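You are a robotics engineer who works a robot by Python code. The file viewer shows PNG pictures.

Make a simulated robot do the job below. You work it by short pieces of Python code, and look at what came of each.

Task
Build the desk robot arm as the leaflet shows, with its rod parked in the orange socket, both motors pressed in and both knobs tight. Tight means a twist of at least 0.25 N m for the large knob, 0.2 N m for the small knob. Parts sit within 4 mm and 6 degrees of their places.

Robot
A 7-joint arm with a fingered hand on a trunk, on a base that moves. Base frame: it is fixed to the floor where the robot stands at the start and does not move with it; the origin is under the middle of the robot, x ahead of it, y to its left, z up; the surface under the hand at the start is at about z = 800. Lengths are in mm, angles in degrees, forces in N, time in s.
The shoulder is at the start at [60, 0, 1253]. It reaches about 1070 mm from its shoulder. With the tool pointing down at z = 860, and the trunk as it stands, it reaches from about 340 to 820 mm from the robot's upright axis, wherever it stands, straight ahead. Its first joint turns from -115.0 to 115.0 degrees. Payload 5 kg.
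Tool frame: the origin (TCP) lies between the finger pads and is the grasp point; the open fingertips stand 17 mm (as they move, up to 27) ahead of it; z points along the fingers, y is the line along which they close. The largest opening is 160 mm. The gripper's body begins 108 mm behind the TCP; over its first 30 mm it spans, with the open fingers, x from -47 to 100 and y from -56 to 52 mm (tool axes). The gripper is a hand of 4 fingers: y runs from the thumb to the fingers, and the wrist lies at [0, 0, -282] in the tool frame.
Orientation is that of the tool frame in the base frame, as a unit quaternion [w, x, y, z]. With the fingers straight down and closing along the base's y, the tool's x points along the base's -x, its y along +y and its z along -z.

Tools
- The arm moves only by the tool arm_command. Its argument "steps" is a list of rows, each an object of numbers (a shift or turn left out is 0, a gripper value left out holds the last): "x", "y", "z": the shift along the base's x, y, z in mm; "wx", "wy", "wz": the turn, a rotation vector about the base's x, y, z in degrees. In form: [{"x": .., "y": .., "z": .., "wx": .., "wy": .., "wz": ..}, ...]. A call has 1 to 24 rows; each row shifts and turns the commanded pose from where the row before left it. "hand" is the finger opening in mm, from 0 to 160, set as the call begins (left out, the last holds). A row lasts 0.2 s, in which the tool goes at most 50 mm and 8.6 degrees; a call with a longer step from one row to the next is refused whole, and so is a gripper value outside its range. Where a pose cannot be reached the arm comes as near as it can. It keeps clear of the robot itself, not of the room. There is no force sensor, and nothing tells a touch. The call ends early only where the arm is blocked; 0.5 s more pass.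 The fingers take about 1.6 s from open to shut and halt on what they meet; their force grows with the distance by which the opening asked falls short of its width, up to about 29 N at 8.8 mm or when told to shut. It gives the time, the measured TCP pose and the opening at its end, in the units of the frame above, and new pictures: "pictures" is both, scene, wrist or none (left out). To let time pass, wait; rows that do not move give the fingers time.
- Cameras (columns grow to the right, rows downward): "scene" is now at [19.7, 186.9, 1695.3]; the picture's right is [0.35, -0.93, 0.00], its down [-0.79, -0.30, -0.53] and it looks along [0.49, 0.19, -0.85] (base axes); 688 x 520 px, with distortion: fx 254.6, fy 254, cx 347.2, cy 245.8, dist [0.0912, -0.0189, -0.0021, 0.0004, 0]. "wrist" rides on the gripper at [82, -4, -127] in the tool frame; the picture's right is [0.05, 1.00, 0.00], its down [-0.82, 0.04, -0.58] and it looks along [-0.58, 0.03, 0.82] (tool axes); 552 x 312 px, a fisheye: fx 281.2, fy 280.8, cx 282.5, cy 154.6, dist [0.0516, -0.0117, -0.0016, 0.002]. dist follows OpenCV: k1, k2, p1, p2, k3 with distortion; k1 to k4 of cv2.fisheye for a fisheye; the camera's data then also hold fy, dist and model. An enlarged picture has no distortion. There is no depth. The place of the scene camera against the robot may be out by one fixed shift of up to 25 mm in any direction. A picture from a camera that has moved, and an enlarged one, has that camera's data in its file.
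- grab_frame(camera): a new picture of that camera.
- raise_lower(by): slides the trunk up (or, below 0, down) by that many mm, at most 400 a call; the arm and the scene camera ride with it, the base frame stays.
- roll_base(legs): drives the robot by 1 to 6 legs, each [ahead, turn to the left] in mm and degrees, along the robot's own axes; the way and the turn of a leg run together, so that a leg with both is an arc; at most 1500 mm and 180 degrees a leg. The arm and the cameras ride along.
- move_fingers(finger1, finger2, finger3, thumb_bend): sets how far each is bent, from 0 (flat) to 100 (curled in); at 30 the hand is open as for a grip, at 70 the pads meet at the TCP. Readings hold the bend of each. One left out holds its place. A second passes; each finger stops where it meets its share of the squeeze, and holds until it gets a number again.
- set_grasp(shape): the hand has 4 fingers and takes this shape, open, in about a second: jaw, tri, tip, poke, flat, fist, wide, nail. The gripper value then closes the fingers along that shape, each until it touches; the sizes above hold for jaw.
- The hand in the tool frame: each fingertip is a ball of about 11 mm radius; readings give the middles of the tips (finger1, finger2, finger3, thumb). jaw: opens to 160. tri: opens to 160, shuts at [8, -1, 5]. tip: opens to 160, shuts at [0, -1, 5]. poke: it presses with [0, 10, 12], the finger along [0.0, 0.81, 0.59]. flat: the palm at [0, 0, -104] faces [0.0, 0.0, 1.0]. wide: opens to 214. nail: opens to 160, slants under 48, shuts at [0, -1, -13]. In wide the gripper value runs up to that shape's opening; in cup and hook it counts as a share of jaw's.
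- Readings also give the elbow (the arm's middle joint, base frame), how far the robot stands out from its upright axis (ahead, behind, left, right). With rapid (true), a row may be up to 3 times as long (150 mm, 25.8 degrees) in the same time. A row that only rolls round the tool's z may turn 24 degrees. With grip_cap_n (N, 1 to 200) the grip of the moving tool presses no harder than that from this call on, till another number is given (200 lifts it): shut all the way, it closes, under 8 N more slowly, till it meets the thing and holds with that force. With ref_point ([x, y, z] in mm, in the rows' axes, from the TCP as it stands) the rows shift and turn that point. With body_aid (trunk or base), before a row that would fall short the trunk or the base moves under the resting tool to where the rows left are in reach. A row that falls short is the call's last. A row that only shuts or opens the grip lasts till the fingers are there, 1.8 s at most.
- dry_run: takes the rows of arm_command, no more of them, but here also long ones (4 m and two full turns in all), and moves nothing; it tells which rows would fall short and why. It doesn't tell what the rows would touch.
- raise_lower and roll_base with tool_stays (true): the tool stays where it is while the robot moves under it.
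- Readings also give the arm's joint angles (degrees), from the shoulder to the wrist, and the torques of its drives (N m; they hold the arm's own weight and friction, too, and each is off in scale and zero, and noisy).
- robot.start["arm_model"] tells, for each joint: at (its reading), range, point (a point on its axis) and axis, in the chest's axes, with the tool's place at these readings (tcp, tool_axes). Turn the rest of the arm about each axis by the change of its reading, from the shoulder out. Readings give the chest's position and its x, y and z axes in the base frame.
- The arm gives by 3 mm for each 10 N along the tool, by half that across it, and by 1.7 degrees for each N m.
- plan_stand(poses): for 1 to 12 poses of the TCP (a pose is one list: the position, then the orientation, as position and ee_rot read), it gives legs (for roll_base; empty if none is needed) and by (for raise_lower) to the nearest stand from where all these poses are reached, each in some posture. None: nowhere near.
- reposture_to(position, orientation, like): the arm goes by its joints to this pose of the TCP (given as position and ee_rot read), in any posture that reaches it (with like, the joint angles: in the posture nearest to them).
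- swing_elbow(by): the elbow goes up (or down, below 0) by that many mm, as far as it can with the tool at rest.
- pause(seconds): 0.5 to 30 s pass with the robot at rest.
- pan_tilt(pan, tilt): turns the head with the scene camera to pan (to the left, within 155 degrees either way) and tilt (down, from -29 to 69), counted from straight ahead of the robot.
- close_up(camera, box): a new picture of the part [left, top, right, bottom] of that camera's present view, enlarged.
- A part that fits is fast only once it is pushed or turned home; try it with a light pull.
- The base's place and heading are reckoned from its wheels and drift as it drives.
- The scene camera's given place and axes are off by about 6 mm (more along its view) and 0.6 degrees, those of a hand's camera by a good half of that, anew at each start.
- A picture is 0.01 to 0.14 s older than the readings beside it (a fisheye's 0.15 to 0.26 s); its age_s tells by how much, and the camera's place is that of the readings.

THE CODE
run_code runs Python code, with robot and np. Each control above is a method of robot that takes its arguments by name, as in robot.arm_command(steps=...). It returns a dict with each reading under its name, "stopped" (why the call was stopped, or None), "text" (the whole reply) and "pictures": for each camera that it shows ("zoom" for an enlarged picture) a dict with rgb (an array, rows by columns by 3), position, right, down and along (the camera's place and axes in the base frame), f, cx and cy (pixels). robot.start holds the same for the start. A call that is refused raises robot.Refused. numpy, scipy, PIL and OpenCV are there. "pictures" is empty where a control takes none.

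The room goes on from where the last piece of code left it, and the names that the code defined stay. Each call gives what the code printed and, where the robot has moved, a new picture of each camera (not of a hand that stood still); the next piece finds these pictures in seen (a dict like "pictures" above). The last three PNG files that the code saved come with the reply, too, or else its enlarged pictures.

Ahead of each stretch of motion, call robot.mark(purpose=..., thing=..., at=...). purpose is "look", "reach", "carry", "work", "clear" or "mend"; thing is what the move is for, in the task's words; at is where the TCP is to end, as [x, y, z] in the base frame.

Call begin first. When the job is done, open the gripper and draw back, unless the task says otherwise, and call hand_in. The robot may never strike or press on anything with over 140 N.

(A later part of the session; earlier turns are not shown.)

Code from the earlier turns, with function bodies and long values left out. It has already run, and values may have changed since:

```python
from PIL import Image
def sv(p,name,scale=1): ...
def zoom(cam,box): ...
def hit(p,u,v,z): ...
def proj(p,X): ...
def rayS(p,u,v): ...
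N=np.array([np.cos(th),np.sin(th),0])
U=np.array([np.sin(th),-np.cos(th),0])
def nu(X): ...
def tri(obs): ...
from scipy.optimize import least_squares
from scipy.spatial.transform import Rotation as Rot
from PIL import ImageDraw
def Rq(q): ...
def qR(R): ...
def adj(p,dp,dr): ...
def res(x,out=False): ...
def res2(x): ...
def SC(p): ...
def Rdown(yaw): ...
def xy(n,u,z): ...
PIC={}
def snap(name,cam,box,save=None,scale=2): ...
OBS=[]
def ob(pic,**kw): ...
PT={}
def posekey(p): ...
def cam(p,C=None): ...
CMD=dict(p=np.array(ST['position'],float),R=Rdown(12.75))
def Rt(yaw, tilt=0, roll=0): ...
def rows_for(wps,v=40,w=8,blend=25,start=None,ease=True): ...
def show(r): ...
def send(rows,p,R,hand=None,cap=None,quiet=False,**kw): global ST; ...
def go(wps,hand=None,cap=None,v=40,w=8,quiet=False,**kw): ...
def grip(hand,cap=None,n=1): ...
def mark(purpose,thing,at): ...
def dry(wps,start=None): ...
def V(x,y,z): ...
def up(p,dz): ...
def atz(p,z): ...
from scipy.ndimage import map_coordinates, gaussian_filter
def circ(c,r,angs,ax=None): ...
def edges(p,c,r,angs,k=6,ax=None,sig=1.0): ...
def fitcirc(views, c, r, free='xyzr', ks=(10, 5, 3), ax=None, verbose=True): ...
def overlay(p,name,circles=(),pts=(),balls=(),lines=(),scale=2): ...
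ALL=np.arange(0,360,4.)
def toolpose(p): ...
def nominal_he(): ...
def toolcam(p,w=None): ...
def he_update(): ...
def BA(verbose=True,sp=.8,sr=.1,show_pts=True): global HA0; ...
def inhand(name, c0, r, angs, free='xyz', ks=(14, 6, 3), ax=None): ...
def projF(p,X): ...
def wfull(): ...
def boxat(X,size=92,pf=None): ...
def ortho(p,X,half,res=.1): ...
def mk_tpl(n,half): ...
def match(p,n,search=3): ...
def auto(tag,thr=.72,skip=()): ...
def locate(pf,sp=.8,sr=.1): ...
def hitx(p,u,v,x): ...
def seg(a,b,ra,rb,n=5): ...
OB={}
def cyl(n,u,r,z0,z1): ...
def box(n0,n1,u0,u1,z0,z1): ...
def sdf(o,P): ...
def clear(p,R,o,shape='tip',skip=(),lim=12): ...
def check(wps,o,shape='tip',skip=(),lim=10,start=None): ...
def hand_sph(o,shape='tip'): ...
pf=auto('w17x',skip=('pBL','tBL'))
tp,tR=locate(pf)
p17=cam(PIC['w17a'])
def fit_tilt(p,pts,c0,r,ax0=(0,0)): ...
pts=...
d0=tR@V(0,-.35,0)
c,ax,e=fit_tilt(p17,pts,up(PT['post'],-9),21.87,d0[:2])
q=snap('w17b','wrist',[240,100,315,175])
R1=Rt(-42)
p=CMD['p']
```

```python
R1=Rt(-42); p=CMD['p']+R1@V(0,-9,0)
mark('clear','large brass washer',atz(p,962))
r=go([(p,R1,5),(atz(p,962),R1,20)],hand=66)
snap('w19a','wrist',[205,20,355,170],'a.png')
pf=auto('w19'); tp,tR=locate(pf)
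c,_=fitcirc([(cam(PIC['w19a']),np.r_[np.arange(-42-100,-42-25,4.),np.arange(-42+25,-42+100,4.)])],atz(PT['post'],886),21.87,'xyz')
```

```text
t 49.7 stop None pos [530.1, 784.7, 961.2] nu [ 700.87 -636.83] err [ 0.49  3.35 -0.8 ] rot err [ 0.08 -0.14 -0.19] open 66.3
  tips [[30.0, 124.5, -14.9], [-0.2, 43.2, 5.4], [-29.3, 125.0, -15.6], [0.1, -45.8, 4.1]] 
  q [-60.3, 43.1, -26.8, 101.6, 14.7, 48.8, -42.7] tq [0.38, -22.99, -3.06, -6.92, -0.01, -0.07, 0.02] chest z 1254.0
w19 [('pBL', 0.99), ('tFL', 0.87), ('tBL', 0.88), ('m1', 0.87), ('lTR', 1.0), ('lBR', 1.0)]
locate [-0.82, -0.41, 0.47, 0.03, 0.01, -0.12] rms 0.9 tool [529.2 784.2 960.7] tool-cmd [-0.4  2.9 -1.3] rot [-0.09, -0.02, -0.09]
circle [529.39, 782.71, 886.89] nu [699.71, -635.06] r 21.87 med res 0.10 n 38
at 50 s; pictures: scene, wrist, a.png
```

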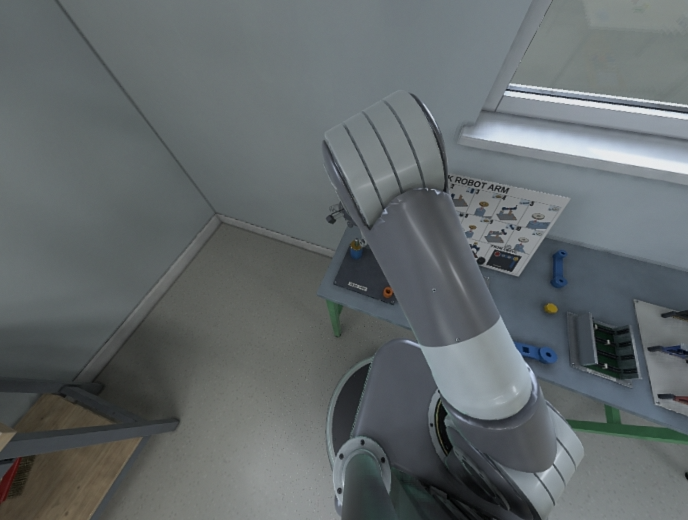

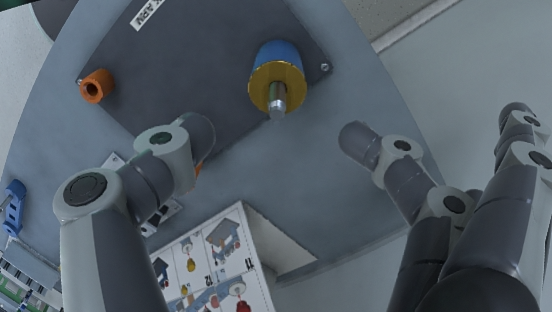

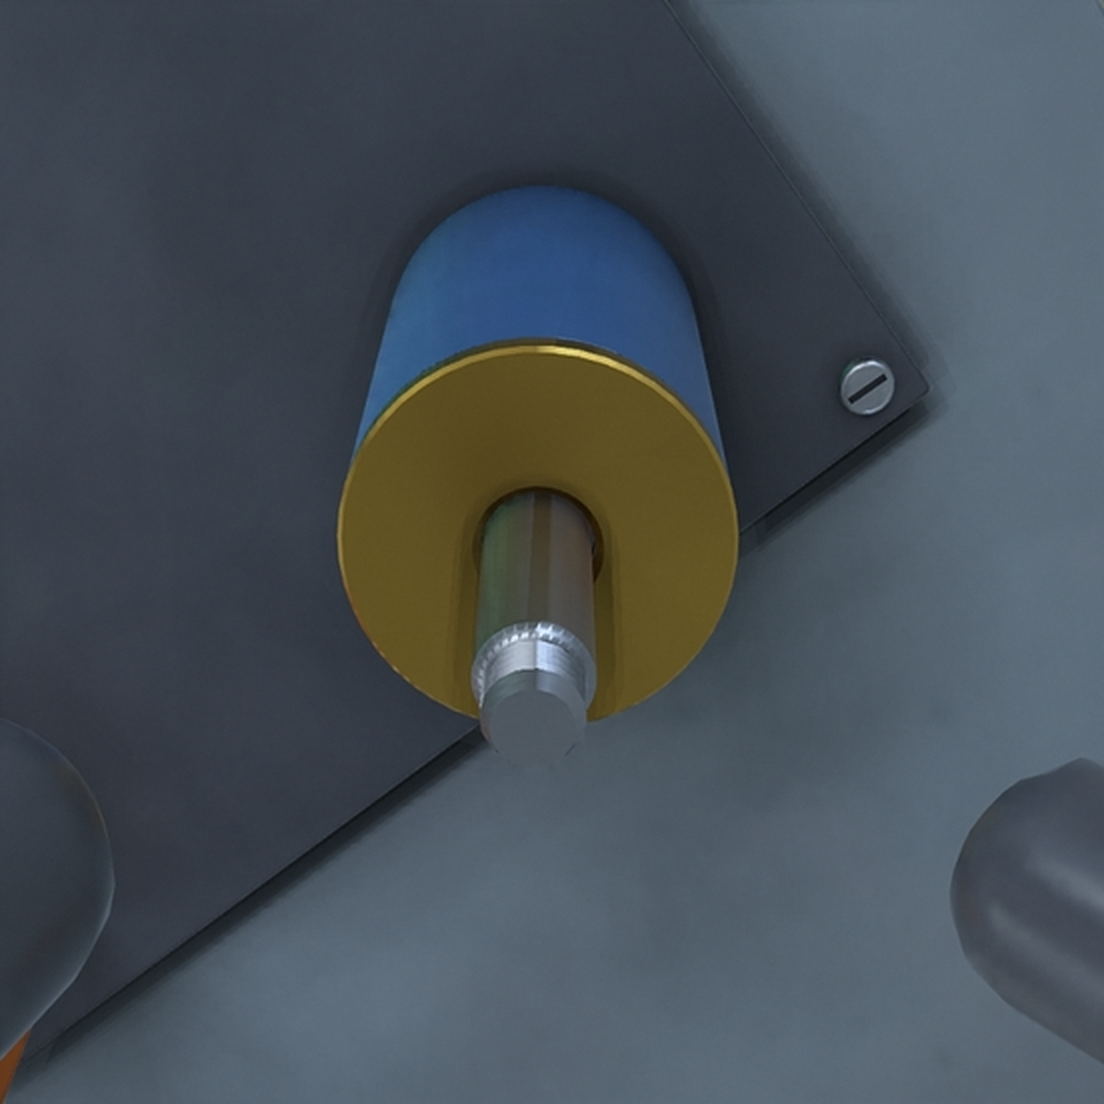

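```python
ob('w19a',post=(534,730))
OB['column']=cyl(699.9,-634.5,22,813,886); OB['post']=cyl(699.9,-634.5,6,813,929); OB['table']=box(495,1035,-715,560,770,804); OB['plate']=box(553,739,-674,-443,803,813.5); OB['tray']=box(643,771,-391,-145,803,808.5); del OB['brassL']
OB['rodhead']=cyl(740.5,-227.4,10.5,932,953); OB['cradle']=box(674,721,-516,-503,813,897)
hub=PT['hub']; pin=PT['pin']; dl=atz(hub-pin,0); Ll=np.linalg.norm(dl); dl/=Ll
yawL=np.degrees(np.arctan2(dl@N,dl@U))+90-360; print(Ll,yawL,Rt(yawL)[:,0],dl)
gl=atz(hub-62*dl,0); p=CMD['p']
W=[(xy(670,-560,990),Rt(-75)),(xy(620,-380,1000),Rt(-145)),(xy(575,-150,985),Rt(-215)),(atz(gl+dl*35,935),Rt(yawL)),(atz(gl+dl*35,905),Rt(yawL),20)]
check(W,64,'jaw')
dry(W+[(atz(gl,820),Rt(yawL))])
dry(W+[(atz(gl,820),Rt(yawL)),(atz(gl,980),Rt(yawL)),(xy(620,-300,990),Rt(-180)),(xy(699,-572,960),Rt(-91)),(xy(699,-572,900),Rt(-91))])
sv(PIC['s1e'],'a.png',2)
```

```text
159.33277763820885 -264.18033478104473 [ 0.3 -0.9  0. ] [ 0.3 -0.9  0. ]
clearance {}
every row is in reach
fingertips at the last pose, as now bent (base frame): [[415.0, 104.0, 834.0], [482.0, 160.0, 812.0], [395.0, 161.0, 834.0], [566.0, 190.0, 814.0]]
every row is in reach
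fingertips at the last pose, as now bent (base frame): [[660.0, 779.0, 914.0], [586.0, 732.0, 893.0], [673.0, 721.0, 914.0], [500.0, 713.0, 895.0]]
at 50 s; pictures: scene, wrist, a.png
```

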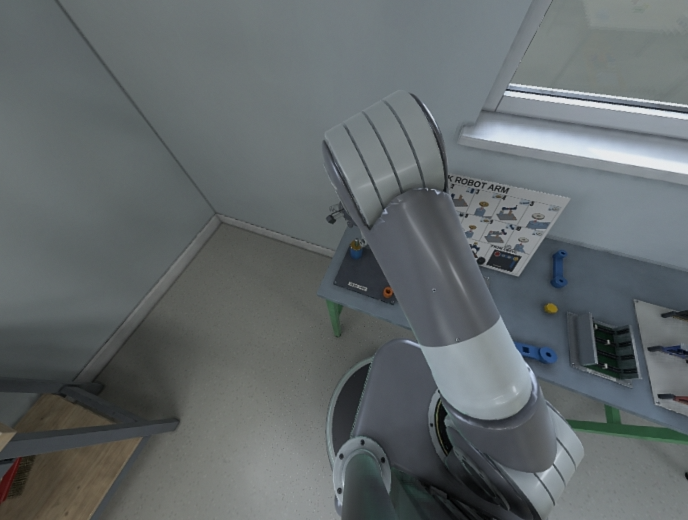

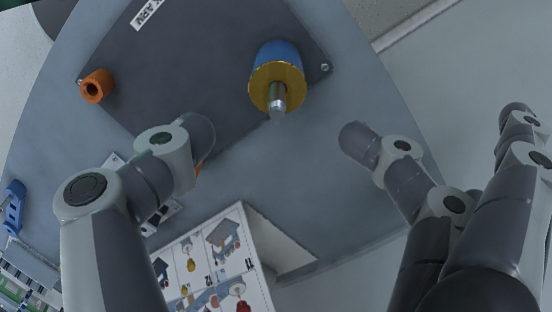

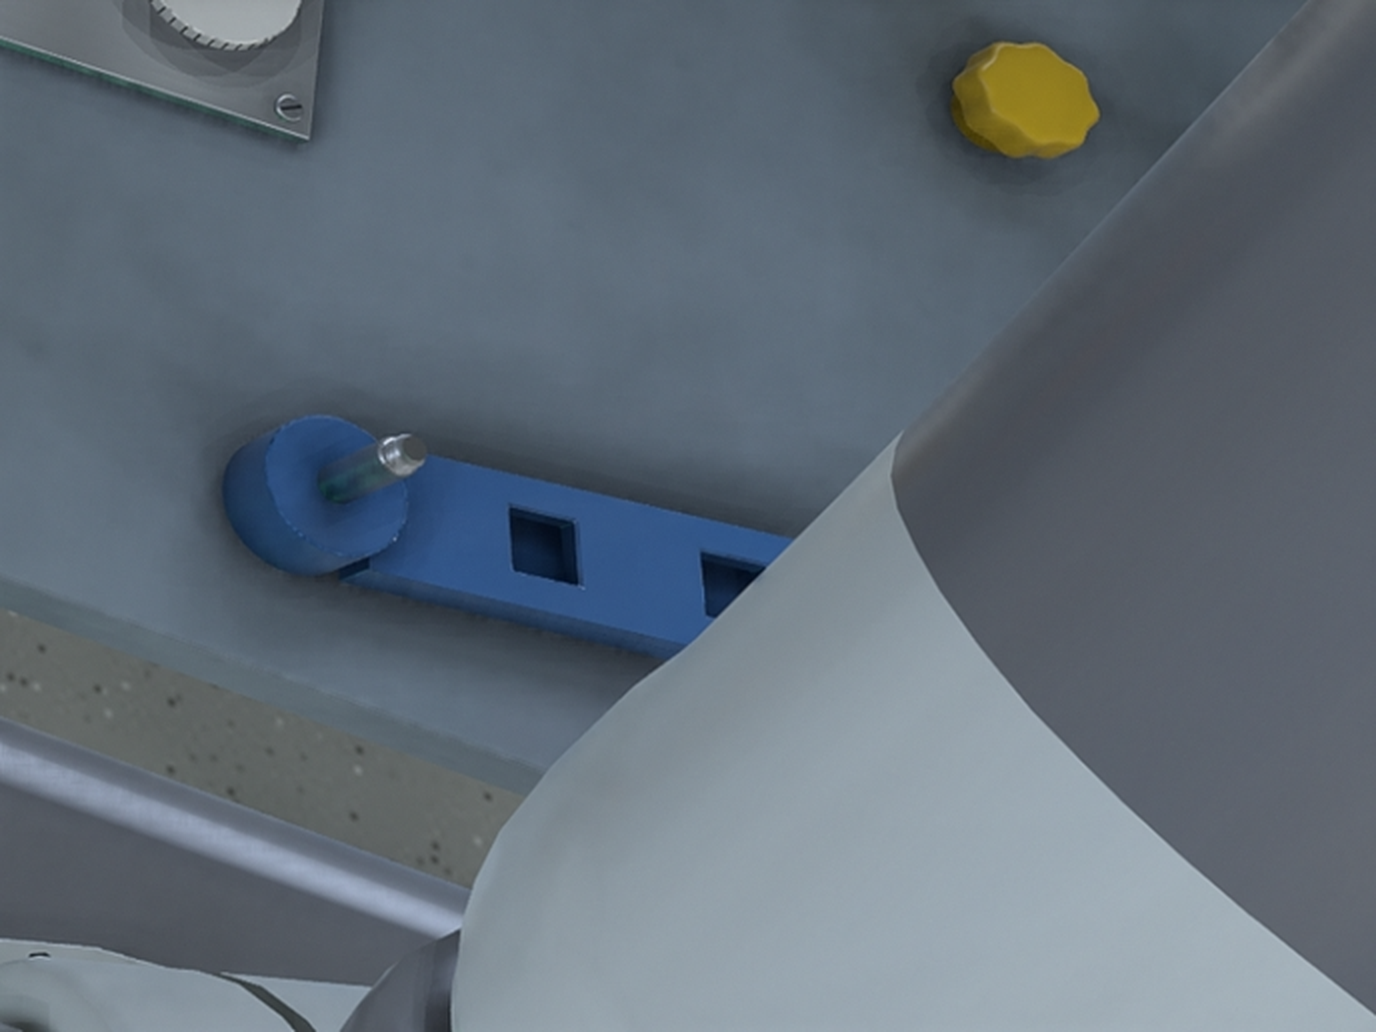

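```python
mark('reach','long blue link',atz(gl,821))
ST=robot.set_grasp(shape='jaw')
W=[(xy(670,-560,990),Rt(-72)),(xy(620,-380,1000),Rt(-130)),(xy(575,-160,985),Rt(-195)),(atz(gl+dl*40,915),Rt(-244))]
check(W,100,'jaw'); print(len(rows_for(W,45,8.5)[0]))
r=go(W,hand=64,v=45,w=8.5)
pf=auto('w20'); tp,tR=locate(pf)
snap('w20a','wrist',boxat(hub,92,pf),'a.png'); snap('w20b','wrist',boxat(up(pin,-25),100,pf),'b.png'); snap('w20c','wrist',boxat(atz(gl,825),130,pf),'c.png')
```

```text
clearance {}
24
t 56.1 stop None pos [537.6, 136.2, 913.8] nu [554.56  -5.  ] err [ 2.13  1.59 -1.2 ] rot err [-0.05 -0.1  -0.11] open 63.7
  tips [[29.5, 41.5, 5.7], [-0.2, 42.5, 7.5], [-30.8, 42.0, 6.6], [-0.8, -44.9, 3.2]] 
  q [-9.1, 56.4, -60.4, 129.1, 61.9, 56.1, 32.5] tq [-0.15, -17.29, -6.95, -3.01, 0.02, -0.19, -0.06] chest z 1253.8
w20 []
locate [0.0, 0.0, 0.0, 0.0, 0.0, 0.0] rms None tool [537.5 136.5 914.4] tool-cmd [ 2.   1.9 -0.6] rot [-0.05, 0.13, -0.09]
at 56 s; pictures: scene, wrist, a.png, b.png, c.png
```

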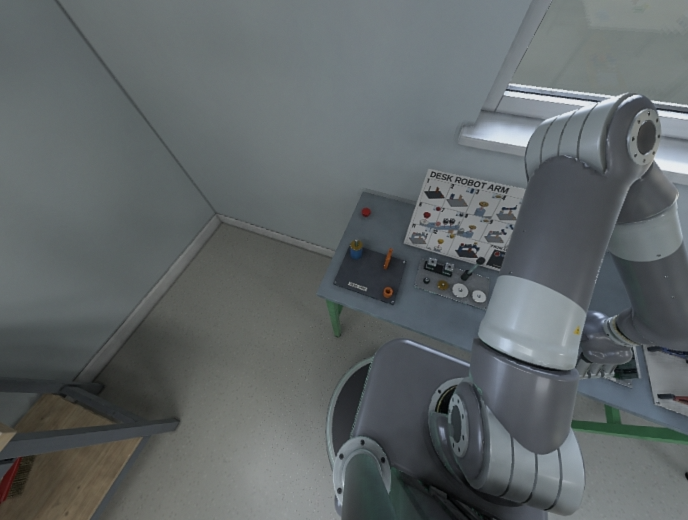

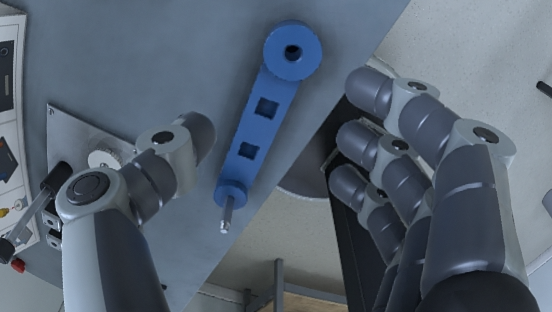

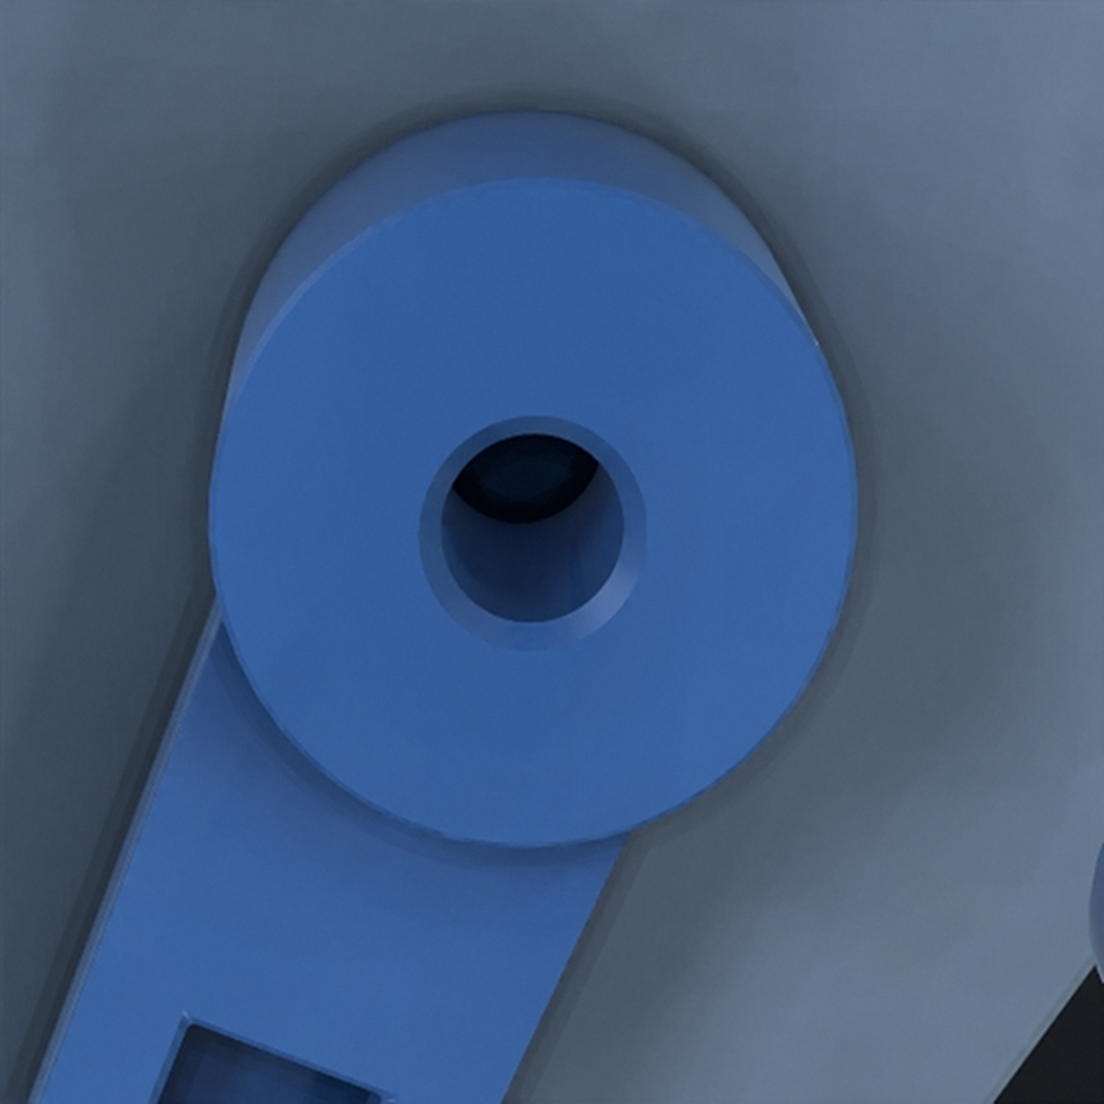

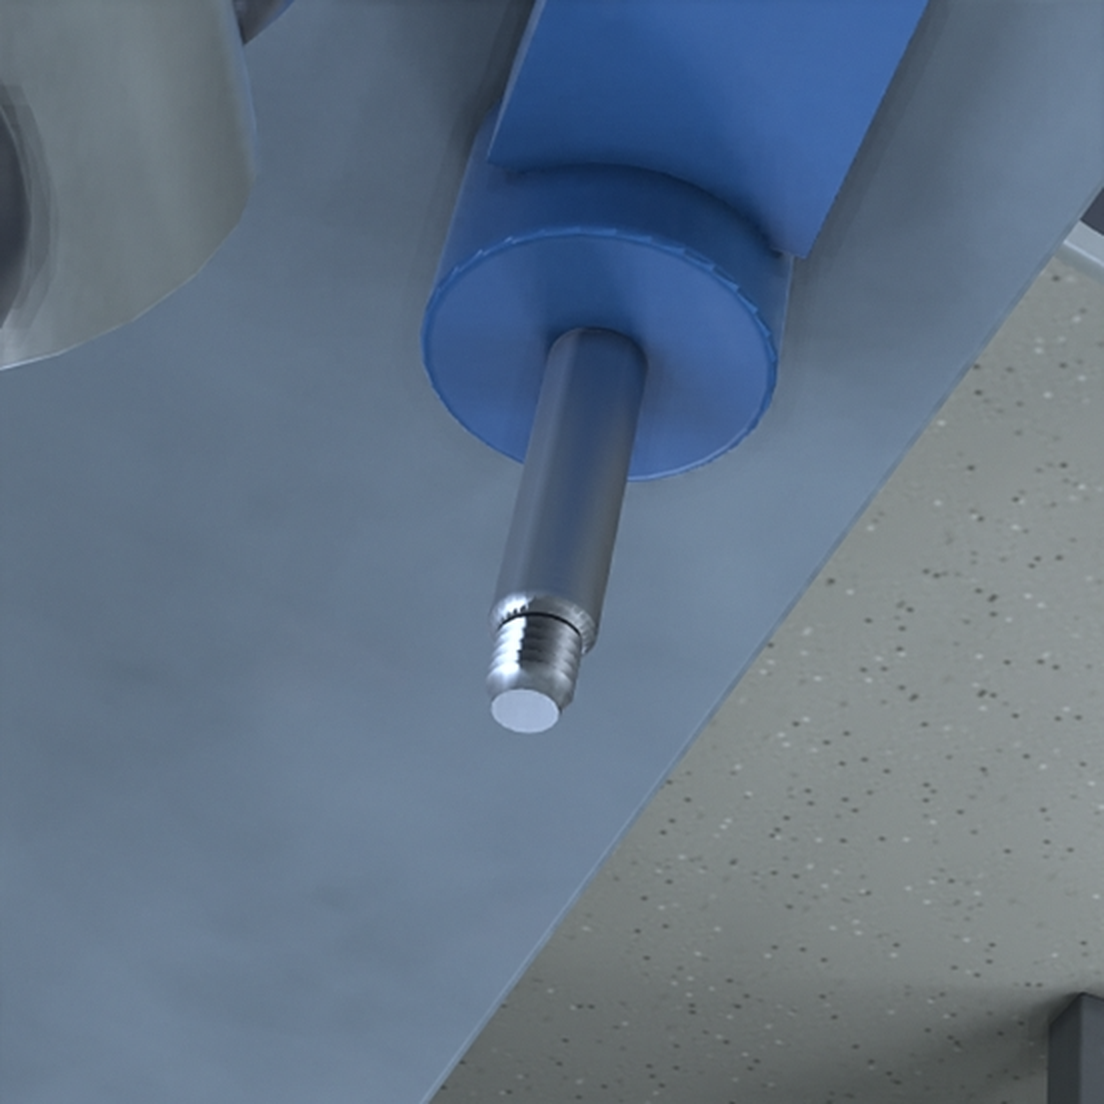

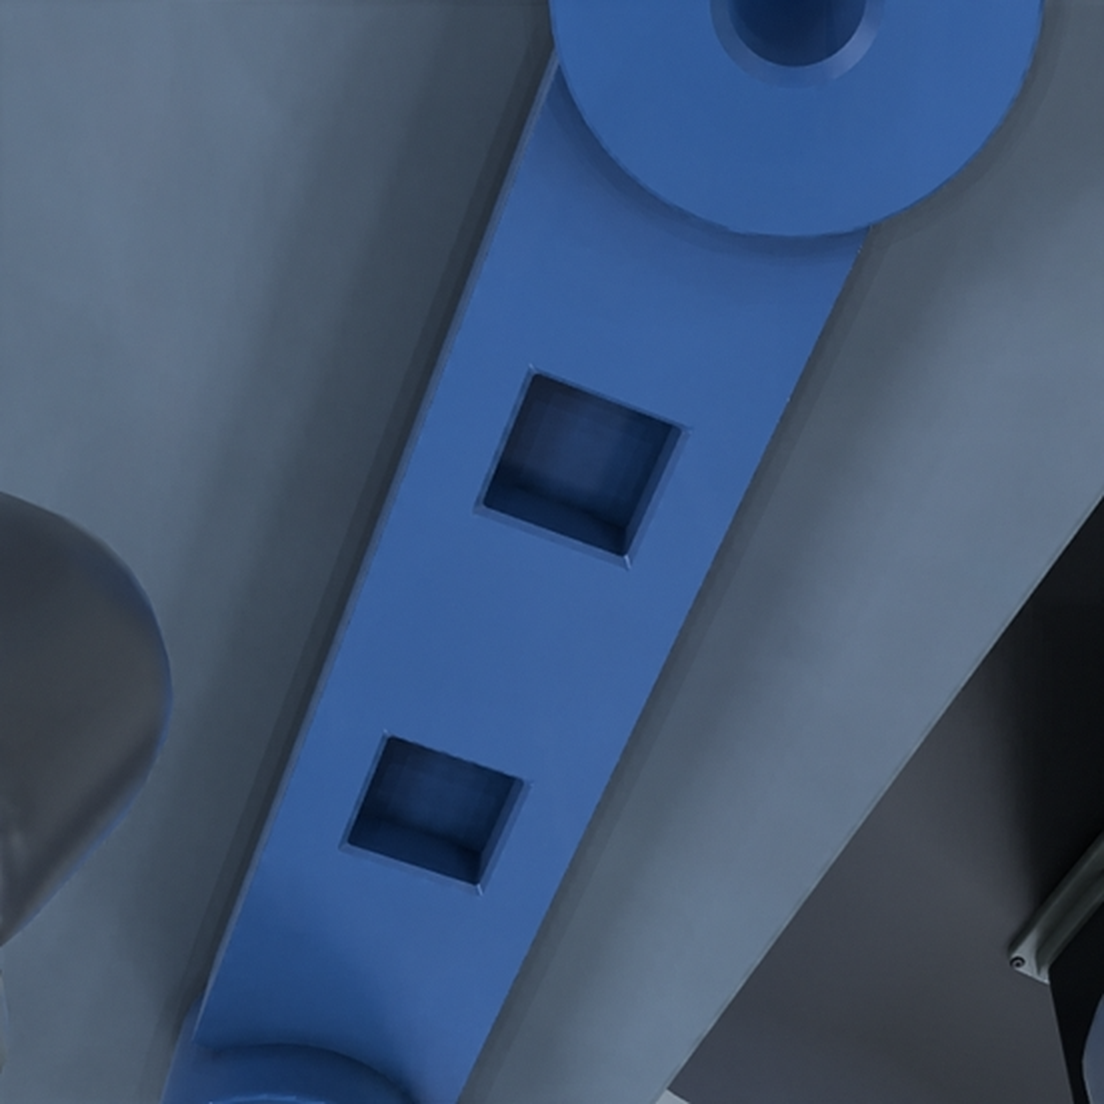

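```python
ob('w20a',hub=(533,533)); ob('w20b',pin=(525,711)); ob('s1e',pin=(409,447),tFR=(289,106))
ob('w20c',k1a=(532,366),k1b=(690,428),k1c=(629,568),k1d=(475,505),k2a=(386,731),k2b=(531,782),k2c=(480,893),k2d=(340,848))
ob('s1e',k2a=(579,518),k2b=(585,589),k2c=(513,571),k2d=(508,504))
ob('WB',k2a=(346,559),k2b=(347,597),k2c=(388,585),k2d=(388,547)) if False else None
snap('w20d','wrist',[25,85,135,195],'a.png'); snap('w20e','wrist',[0,180,100,280],'b.png')
```

```text
at 56 s; pictures: a.png, b.png
```

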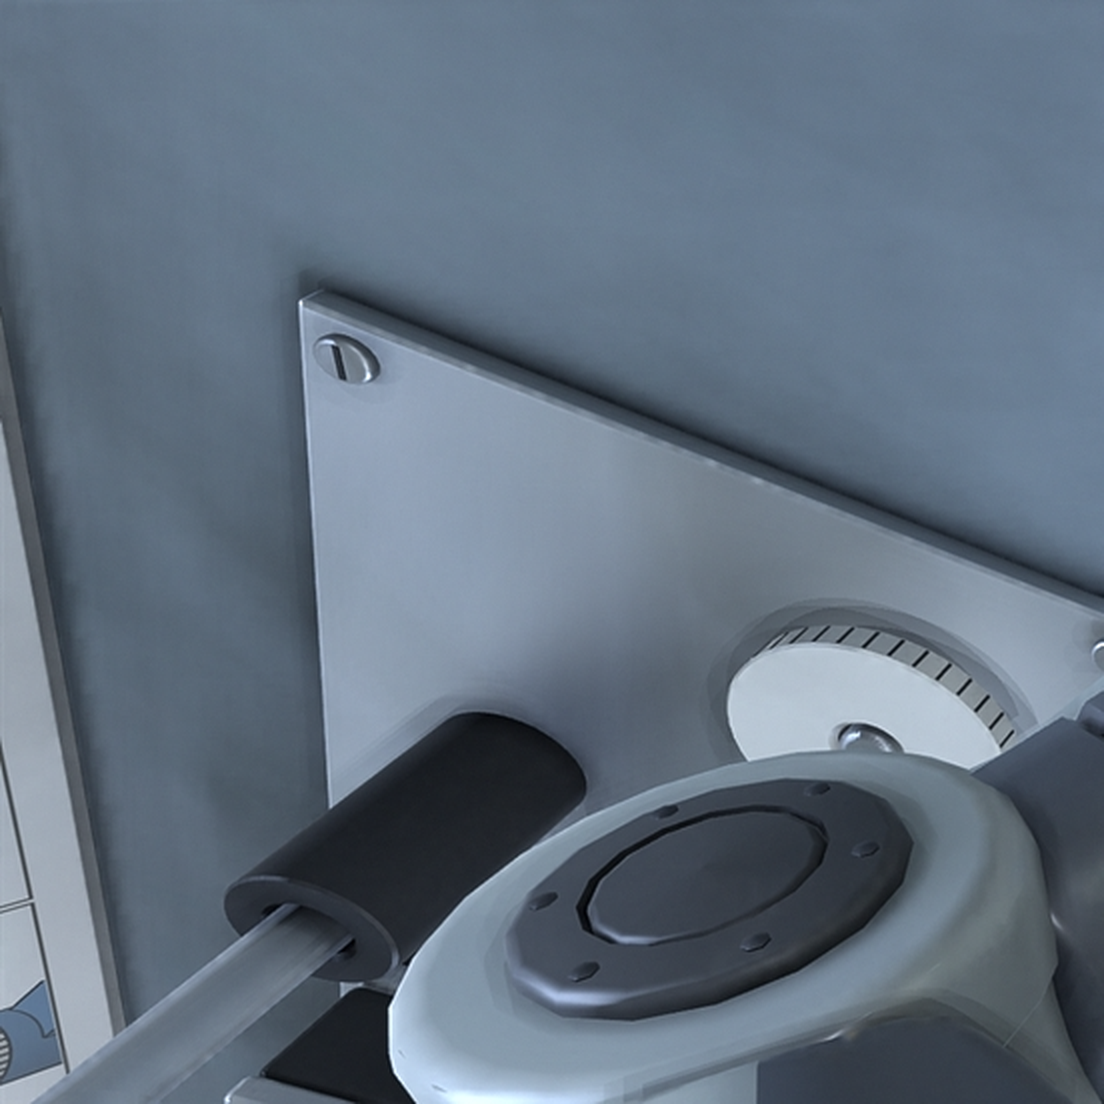

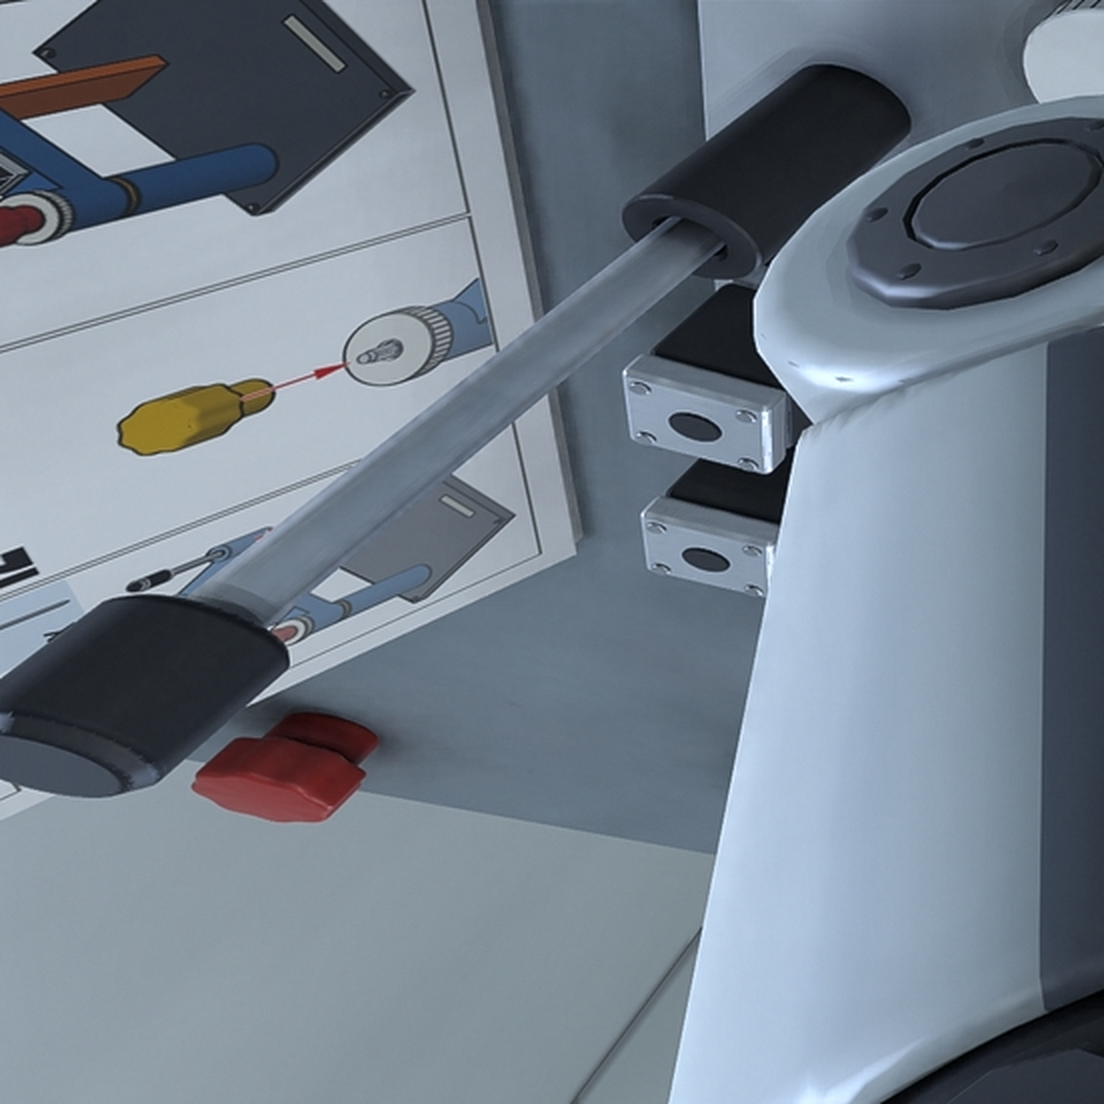

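```python
ob('w20d',tBR=(339,362)); ob('w20e',m2=(695,427),m1=(706,559),red=(262,801))
BA()
tp,tR=toolpose(pf); print('tool-cmd',tp-CMD['p'])
hc,hr=fitcirc([(cam(PIC['w20a']),ALL)],PT['hub'],22,'xyr'); print(PT['hub'])
fitcirc([(cam(PIC['w20a']),ALL)],up(PT['hub'],-1.5),6.2,'xyr',ks=(5,3))
hb,_=fitcirc([(cam(PIC['w20a']),np.arange(-244+180-50,-244+180+50,3.))],atz(hc,804),hr,'z',ks=(14,6,3))
bc,br=fitcirc([(cam(PIC['w20b']),ALL)],atz(PT['pin'],831),18,'zr',ks=(14,6,3))
zb=np.mean([PT[k][2] for k in('k2a','k2b','k2c','k2d')])
hub=PT['hub']; pin=PT['pin']; dl=atz(hub-pin,0); Ll=np.linalg.norm(dl); dl/=Ll; ql=np.cross([0,0,1],dl)
def lk(X): return np.array([-(X-hub)@dl,(X-hub)@ql,X[2]])
p20=cam(PIC['w20c'])
for n,uv in dict(k1a=(532,366),k1b=(690,428),k1c=(629,568),k1d=(475,505),k2a=(386,731),k2b=(531,782),k2c=(480,893),k2d=(340,848),e1=(558,68),e2=(197,1040),e3=(862,247),e4=(480,1062)).items(): print(n,lk(hit(p20,uv[0]/2,uv[1]/2,zb)))
print(Ll,zb)
```

```text
cost 98.3 n 285
s [-13.36  -1.96   4.31  -0.93  -0.5    0.48] w [ 2.05  0.42  6.86 -0.08 -0.04  0.31] +- [0.45 0.49 1.   0.07 0.06 0.07]
scene [  19.7  186.9 1695.3] [-1.82 -0.8   0.39 -0.01  0.03 -0.03]
scene [ 111.2  518.  1695.3] [ 1.43  1.3  -0.41  0.02  0.    0.02]
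wrist [ 439.1 -100.9 1270.9] [-0.18  0.11  0.18  0.05  0.17 -0.06]
wrist [ 447.6  757.6 1129.2] [ 0.13  0.03  0.73  0.1  -0.02 -0.04]
wrist [ 447.9  758.3 1004.6] [ 0.2  -0.19 -0.45  0.   -0.03  0.06]
wrist [ 454.3  820.3 1068.1] [ 0.13 -1.02 -1.62 -0.07  0.02  0.08]
wrist [ 455.5  818.7 1069. ] [-1.24 -0.54  0.52 -0.04 -0.02  0.  ]
wrist [ 455.9  820.2 1087.1] [-0.98 -0.6   0.36  0.14 -0.07 -0.07]
wrist [ 456.4  816.8 1050.8] [ 0.03  0.92  0.04 -0.07 -0.04 -0.03]
wrist [ 472.9  690.3 1148.6] [ 0.21  1.38 -0.74 -0.27  0.14  0.14]
wrist [501.  541.8 978.2] [ 1.49 -0.22  0.26 -0.02  0.01 -0.06]
wrist [503.5 542.7 986.9] [ 0.66 -0.03 -0.36 -0.   -0.04 -0.07]
wrist [569.7 754.6 995. ] [-0.32  0.64  0.33  0.03 -0.02  0.01]
wrist [573.1 755.6 995. ] [ 0.09  0.28  0.25  0.01 -0.01  0.  ]
wrist [ 584.6  329.7 1272.1] [-0.25 -1.53 -0.84  0.04  0.03 -0.05]
wrist [ 593.1   76.  1041.3] [-0.72  0.23  0.22  0.09 -0.01  0.05]
  resid WB pin [3.64 0.58]
  resid w1b post [0.06 4.27]
  resid w5a red [-0.17  4.22]
tFL [543.7 528.6 808.7] [ 653.4 -384.8]
tBL [654.2 554.1 808.7] [ 766.8 -383.4]
peg1 [578.3 505.9 822.1] [ 681.7 -354.5]
peg2 [591.2 450.6 821.9] [ 681.1 -297.7]
m1 [638.8 519.8 852.1] [ 743.7 -353.7]
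m2 [652.2 461.3 852.1] [ 742.9 -293.8]
pBR [603.8 609.2 813.9] [ 730.9 -448.9]
pFR [437.4 570.8 813.8] [ 560.1 -451. ]
pFL [388.8 783.1 813.7] [ 563.2 -668.8]
pBL [554.8 821.3 813.8] [ 733.6 -666.6]
colh [656.1 779.2 871.7] [ 822.  -601.6]
post [530.5 781.9 927.4] [ 700.6 -634. ]
sock [453.7 600.4 839.3] [ 583.  -475.9]
hub [544.8 112.9 830.6] [556.   19.4]
pin [490.8 264.  872.9] [ 539.4 -140.3]
tFR [596.1 300.8 808.6] [ 650.4 -151.1]
tBR [706.9 326.3 808.7] [ 764.1 -149.6]
peg3 [603.9 393.9 823. ] [ 680.  -239.7]
peg4 [618.  333.6 822.6] [ 679.4 -177.8]
rod [667.  395.9 951.1] [ 741.8 -226.7]
yk [706.7 132.  822.3] [717.8  39.1]
fa1 [820.3 129.  828. ] [827.5  69. ]
fa2 [931.6 150.2 836.6] [940.7  74.7]
red [728.7 856.4 824.8] [ 910.8 -659.5]
cr1 [534.5 660.7 894.2] [ 675.8 -515.3]
cr3 [578.9 671.  895.1] [ 721.4 -514.8]
cr4 [581.5 659.8 895.7] [ 721.2 -503.3]
lTL [417.9 740.8 812.2] [ 581.5 -620.8]
lTR [433.5 672.6 812.1] [ 580.4 -550.9]
lBR [422.  669.7 812.1] [ 568.6 -550.7]
lBL [406.6 738.1 812. ] [ 569.8 -620.8]
k2a [521.6 204.1 820.6] [555.1 -74.8]
k2b [505.1 198.2 820.9] [537.6 -72.9]
k2c [499.2 214.8 820.4] [535.9 -90.5]
k2d [515.5 220.8 820.3] [553.1 -92.4]
tool-cmd [ 1.3  2.1 -0.4]
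circle [544.88, 112.87, 830.65] nu [556.11, 19.39] r 21.78 med res 0.28 n 88
[544.8 112.9 830.6]
circle [544.72, 113.0, 829.15] nu [555.98, 19.23] r 6.19 med res 0.04 n 90
circle [544.88, 112.87, 805.1] nu [556.11, 19.39] r 21.78 med res 0.23 n 34
circle [490.84, 264.04, 828.97] nu [539.41, -140.28] r 17.88 med res 0.40 n 74
k1a [ 46.    8.6 820.6]
k1b [ 46.1  -8.9 820.6]
k1c [ 63.8  -9.  820.6]
k1d [ 63.1   8.8 820.6]
k2a [ 93.8   8.7 820.6]
k2b [ 94.   -8.8 820.6]
k2c [111.3  -8.7 820.6]
k2d [111.4   8.7 820.6]
e1 [ 16.8  16.6 820.6]
e2 [146.5  16.4 820.6]
e3 [ 21.7 -17.1 820.6]
e4 [136.4 -17.5 820.6]
160.51095462242478 820.5530737511922
at 56 s; pictures: none, as the robot has not moved
```

```python
yawL=np.degrees(np.arctan2(dl@N,dl@U))+90-360; RL=Rt(yawL); print(yawL)
OFF=V(1.2,1.9,-0.5)
gl=atz(hub-63*dl,820.3)-OFF
W=[(atz(gl,865),RL,25),(atz(gl,835),RL,15),(gl,RL,7)]
check(W,64,'jaw',skip=('link',))
r=go(W,hand=52)
pf=wfull(); tp,tR=toolpose(pf); print(tp-CMD['p'])
snap('w21a','wrist',[190,0,370,130],'a.png'); snap('w21b','wrist',boxat(up(pin,-20),110,pf),'b.png')
```

```text
-264.05588699096745
clearance {('thumb', 'table'): (-0.2, [548.0, -42.0, 821.0]), ('f2', 'table'): (-0.2, [548.0, -42.0, 821.0]), ('f1', 'table'): (-0.2, [548.0, -42.0, 821.0]), ('f3', 'table'): (-0.2, [548.0, -42.0, 821.0])}
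t 57.9 stop None pos [522.4, 171.3, 819.9] nu [548.11 -42.7 ] err [-0.02  1.   -0.9 ] rot err [ 0.04  0.25 -0.27] open 50.6
  tips [[29.7, 37.0, 6.4], [0.3, 36.6, 7.3], [-30.4, 37.2, 5.6], [0.1, -37.4, 4.7]] 
  q [-10.1, 68.8, -51.7, 129.5, 81.8, 55.4, 44.1] tq [-0.27, -18.53, -6.68, -0.29, 0.08, -0.17, -0.05] chest z 1253.4
[ 0.3 -0.   0.4]
at 58 s; pictures: scene, wrist, a.png, b.png
```

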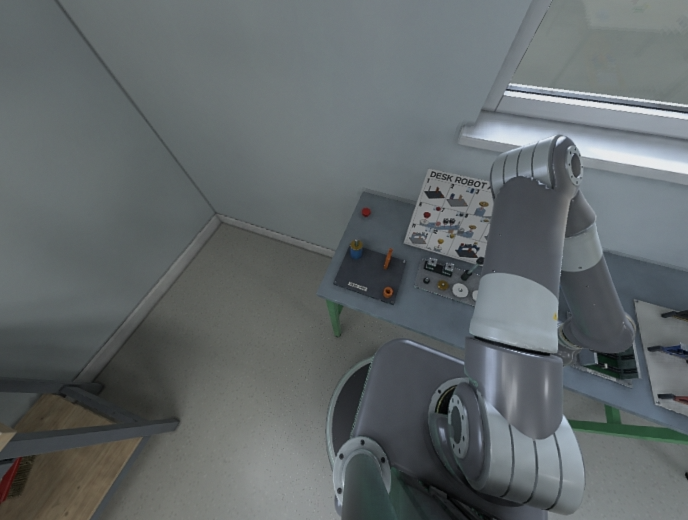

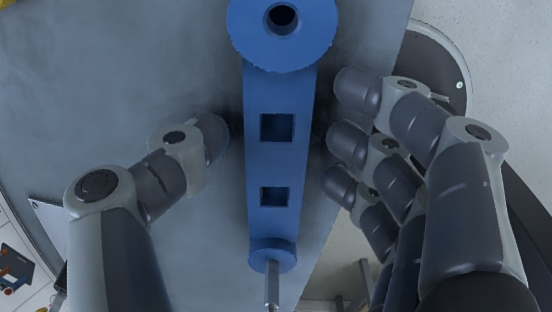

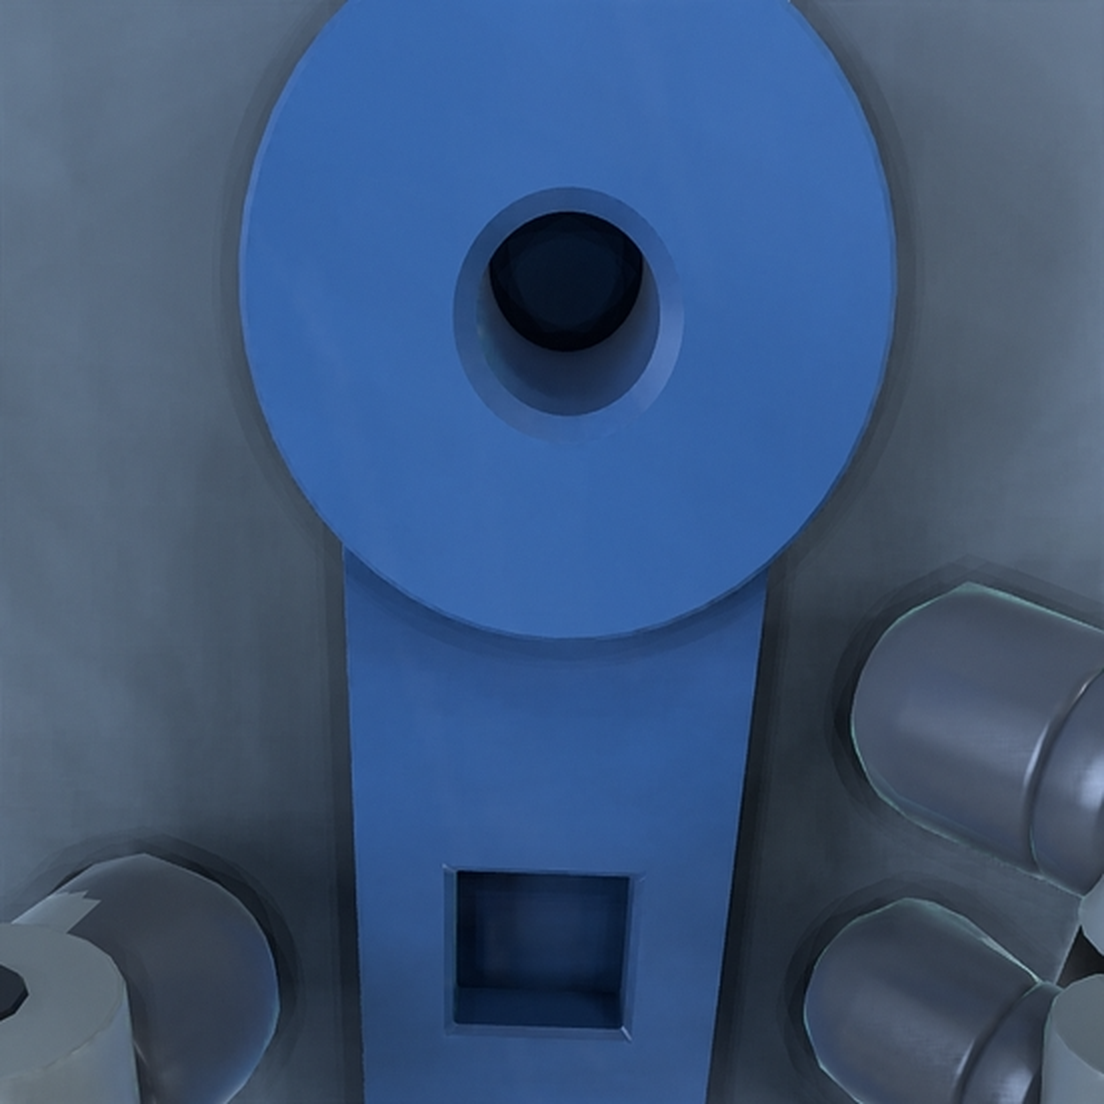

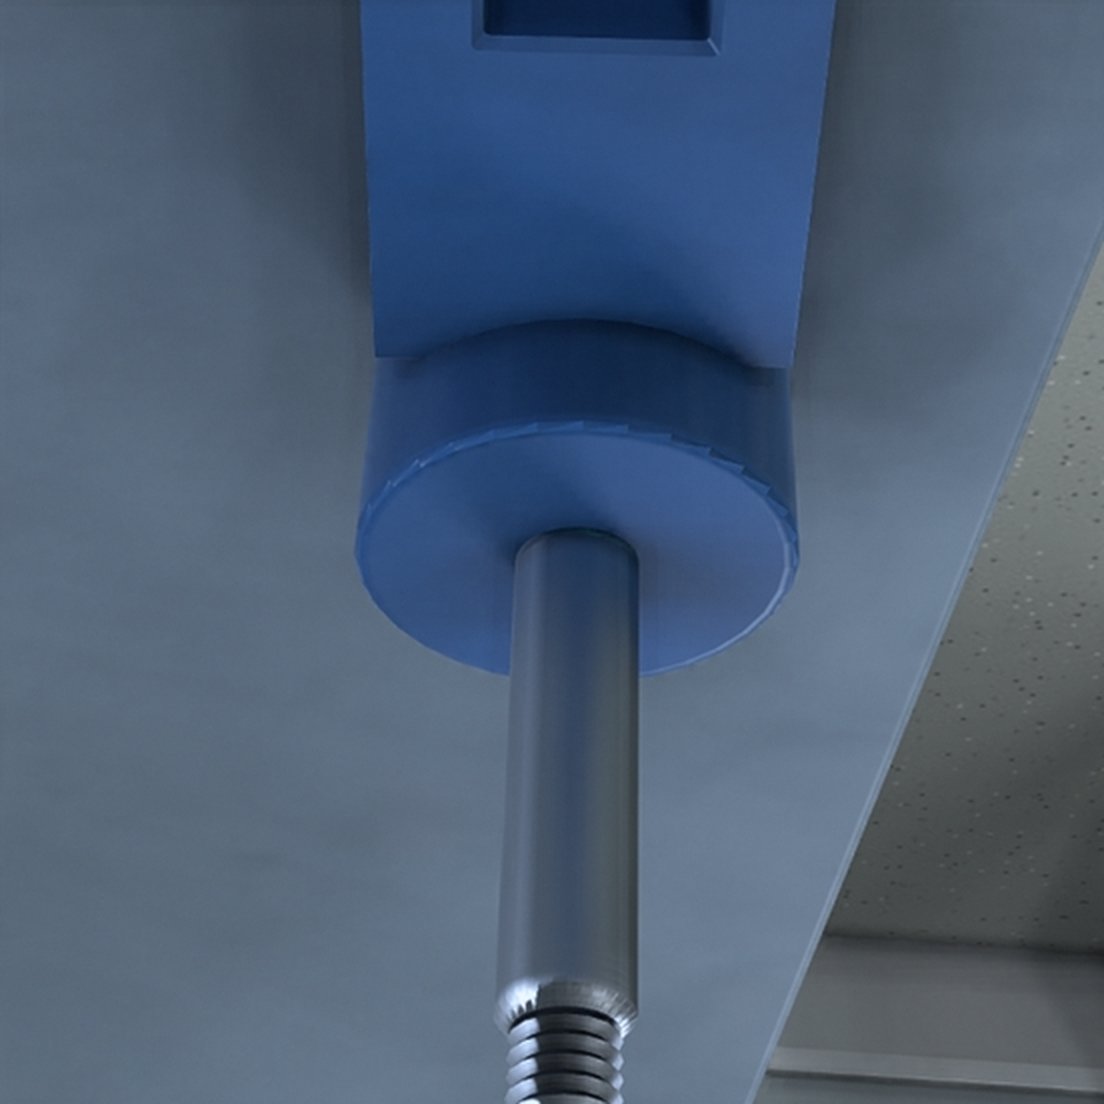

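```python
def m_circle(c,r,a0=0,a1=360,st=4):
    a=np.radians(np.arange(a0,a1,st)); return np.hstack([np.array(c)+r*np.stack([np.cos(a),np.sin(a),0*a],1),np.stack([-np.sin(a),np.cos(a),0*a],1)])
def m_line(a,b,st=1.5):
    a=np.array(a,float);b=np.array(b,float);L=np.linalg.norm(b-a);t=np.linspace(0,1,max(2,int(L/st)))[:,None]; return np.hstack([a+(b-a)*t,np.tile((b-a)/L,(len(t),1))])
def m_edges(p,Xw,Tw,k,sig=1.):
    P=proj(p,Xw); T=proj(p,Xw+.2*Tw)-P; T/=np.linalg.norm(T,axis=1)[:,None]; nn=np.stack([T[:,1],-T[:,0]],1)
    if '_g' not in p: p['_g']=gaussian_filter(p['rgb'].astype(float),(sig,sig,0))
    im=p['_g']; H,W=im.shape[:2]; s=np.arange(-k,k+.01,.25); idx=[];E=[]
    for i,(q,n_,t_) in enumerate(zip(P,nn,T)):
        if not(k+2<q[0]<W-k-2 and k+2<q[1]<H-k-2): continue
        xy_=q+np.array([-2,0,2])[:,None,None]*t_+s[None,:,None]*n_
        prof=np.stack([map_coordinates(im[...,ch],[xy_[...,1],xy_[...,0]],order=1).mean(0) for ch in range(3)],1)
        g=np.linalg.norm(np.gradient(prof,axis=0),axis=1); j=int(np.argmax(g))
        if 1<j<len(s)-2 and g[j]>.3:
            w=np.clip(g[max(0,j-5):j+6]-.6*g[j],0,None); idx.append(i); E.append(q+n_*(w@s[max(0,j-5):j+6]/w.sum()))
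    return np.array(idx,int),np.array(E).reshape(-1,2),nn[idx]
def fitmodel(cams,M,t,R,ks=(10,5,3,2),free=(0,1,2,3,4,5),verbose=True,prior=None):
    t=np.array(t,float); free=list(free)
    for k in ks:
        E=[(p,)+m_edges(p,t+M[:,:3]@R.T,M[:,3:]@R.T,k) for p in cams]
        def un(y):
            x=np.zeros(6); x[free]=y; return t+x[:3],Rot.from_rotvec(np.radians(x[3:])).as_matrix()@R
        def f(y):
            t2,R2=un(y); return np.concatenate([((proj(p,t2+M[i,:3]@R2.T)-e)*n_).sum(1) for p,i,e,n_ in E if len(i)])
        s=least_squares(f,np.zeros(len(free)),loss='cauchy',f_scale=.7); t,R=un(s.x)
    if verbose: print('fit med %.2f n %d'%(np.median(abs(s.fun)),len(s.fun)),'t',t.round(2).tolist(),'rot',np.degrees(Rot.from_matrix(R).as_rotvec()).round(2).tolist())
    return t,R
def m_overlay(p,name,M,t,R,scale=2):
    im=Image.fromarray(p['rgb']); im=im.resize((im.width*scale,im.height*scale),Image.LANCZOS); d=ImageDraw.Draw(im)
    for u,v in proj(p,t+M[:,:3]@R.T)*scale+(scale-1)/2: d.ellipse([u-1,v-1,u+1,v+1],fill='lime')
    im.save(name)
# link frame: origin at hub top centre, x from pin toward hub, z up
def pocket(xc,z,h=7.8): return [m_line((xc-h+1,-h,z),(xc+h-1,-h,z)),m_line((xc-h+1,h,z),(xc+h-1,h,z)),m_line((xc+h,-h+1,z),(xc+h,h-1,z)),m_line((xc-h,-h+1,z),(xc-h,h-1,z))]
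MLINK=np.vstack([m_circle((0,0,-.3),21.85,55,130),m_circle((0,0,-.3),21.85,230,305),m_circle((0,0,-1.5),6.2,st=6),m_circle((0,0,-26.5),6.2,120,241,6),
  m_line((-24,16.9,-10),(-145,16.9,-10),3),m_line((-24,-16.9,-10),(-145,-16.9,-10),3),*pocket(-54.8,-11),*pocket(-102.7,-11),m_circle((-160,0,-.6),17.9,100,160,3),m_circle((-160,0,-.6),17.9,200,260,3)])
Rl=np.stack([dl,ql,V(0,0,1)],1)
def ang(R): return np.degrees(np.arctan2(R[1,0],R[0,0]))-13.7
snap('w21c','wrist',[220,105,335,220])
t1,R1_=fitmodel([cam(PIC[k]) for k in('w21a','w21b','w21c')],MLINK,hub,Rl); print(R1_[:,2]*57.3,ang(R1_))
t0,R0_=fitmodel([cam(PIC[k]) for k in('w20a','w20b','w20c')],MLINK,hub,Rl); print(R0_[:,2]*57.3,ang(R0_))
print('hub in tool',tR.T@(t1-tp))
m_overlay(cam(PIC['w21a']),'a.png',MLINK,t1,R1_); m_overlay(cam(PIC['w21b']),'b.png',MLINK,t1,R1_)
```

```text
fit med 0.21 n 314 t [543.88, 112.86, 829.77] rot [0.13, 0.0, -70.38]
[-0.1 -0.1 57.3] -84.08187870865315
fit med 0.23 n 318 t [544.66, 113.07, 830.26] rot [-0.17, -0.12, -70.39]
[-0.   0.2 57.3] -84.09128656278631
hub in tool [61.2 -0.7 -8.7]
at 58 s; pictures: a.png, b.png
```

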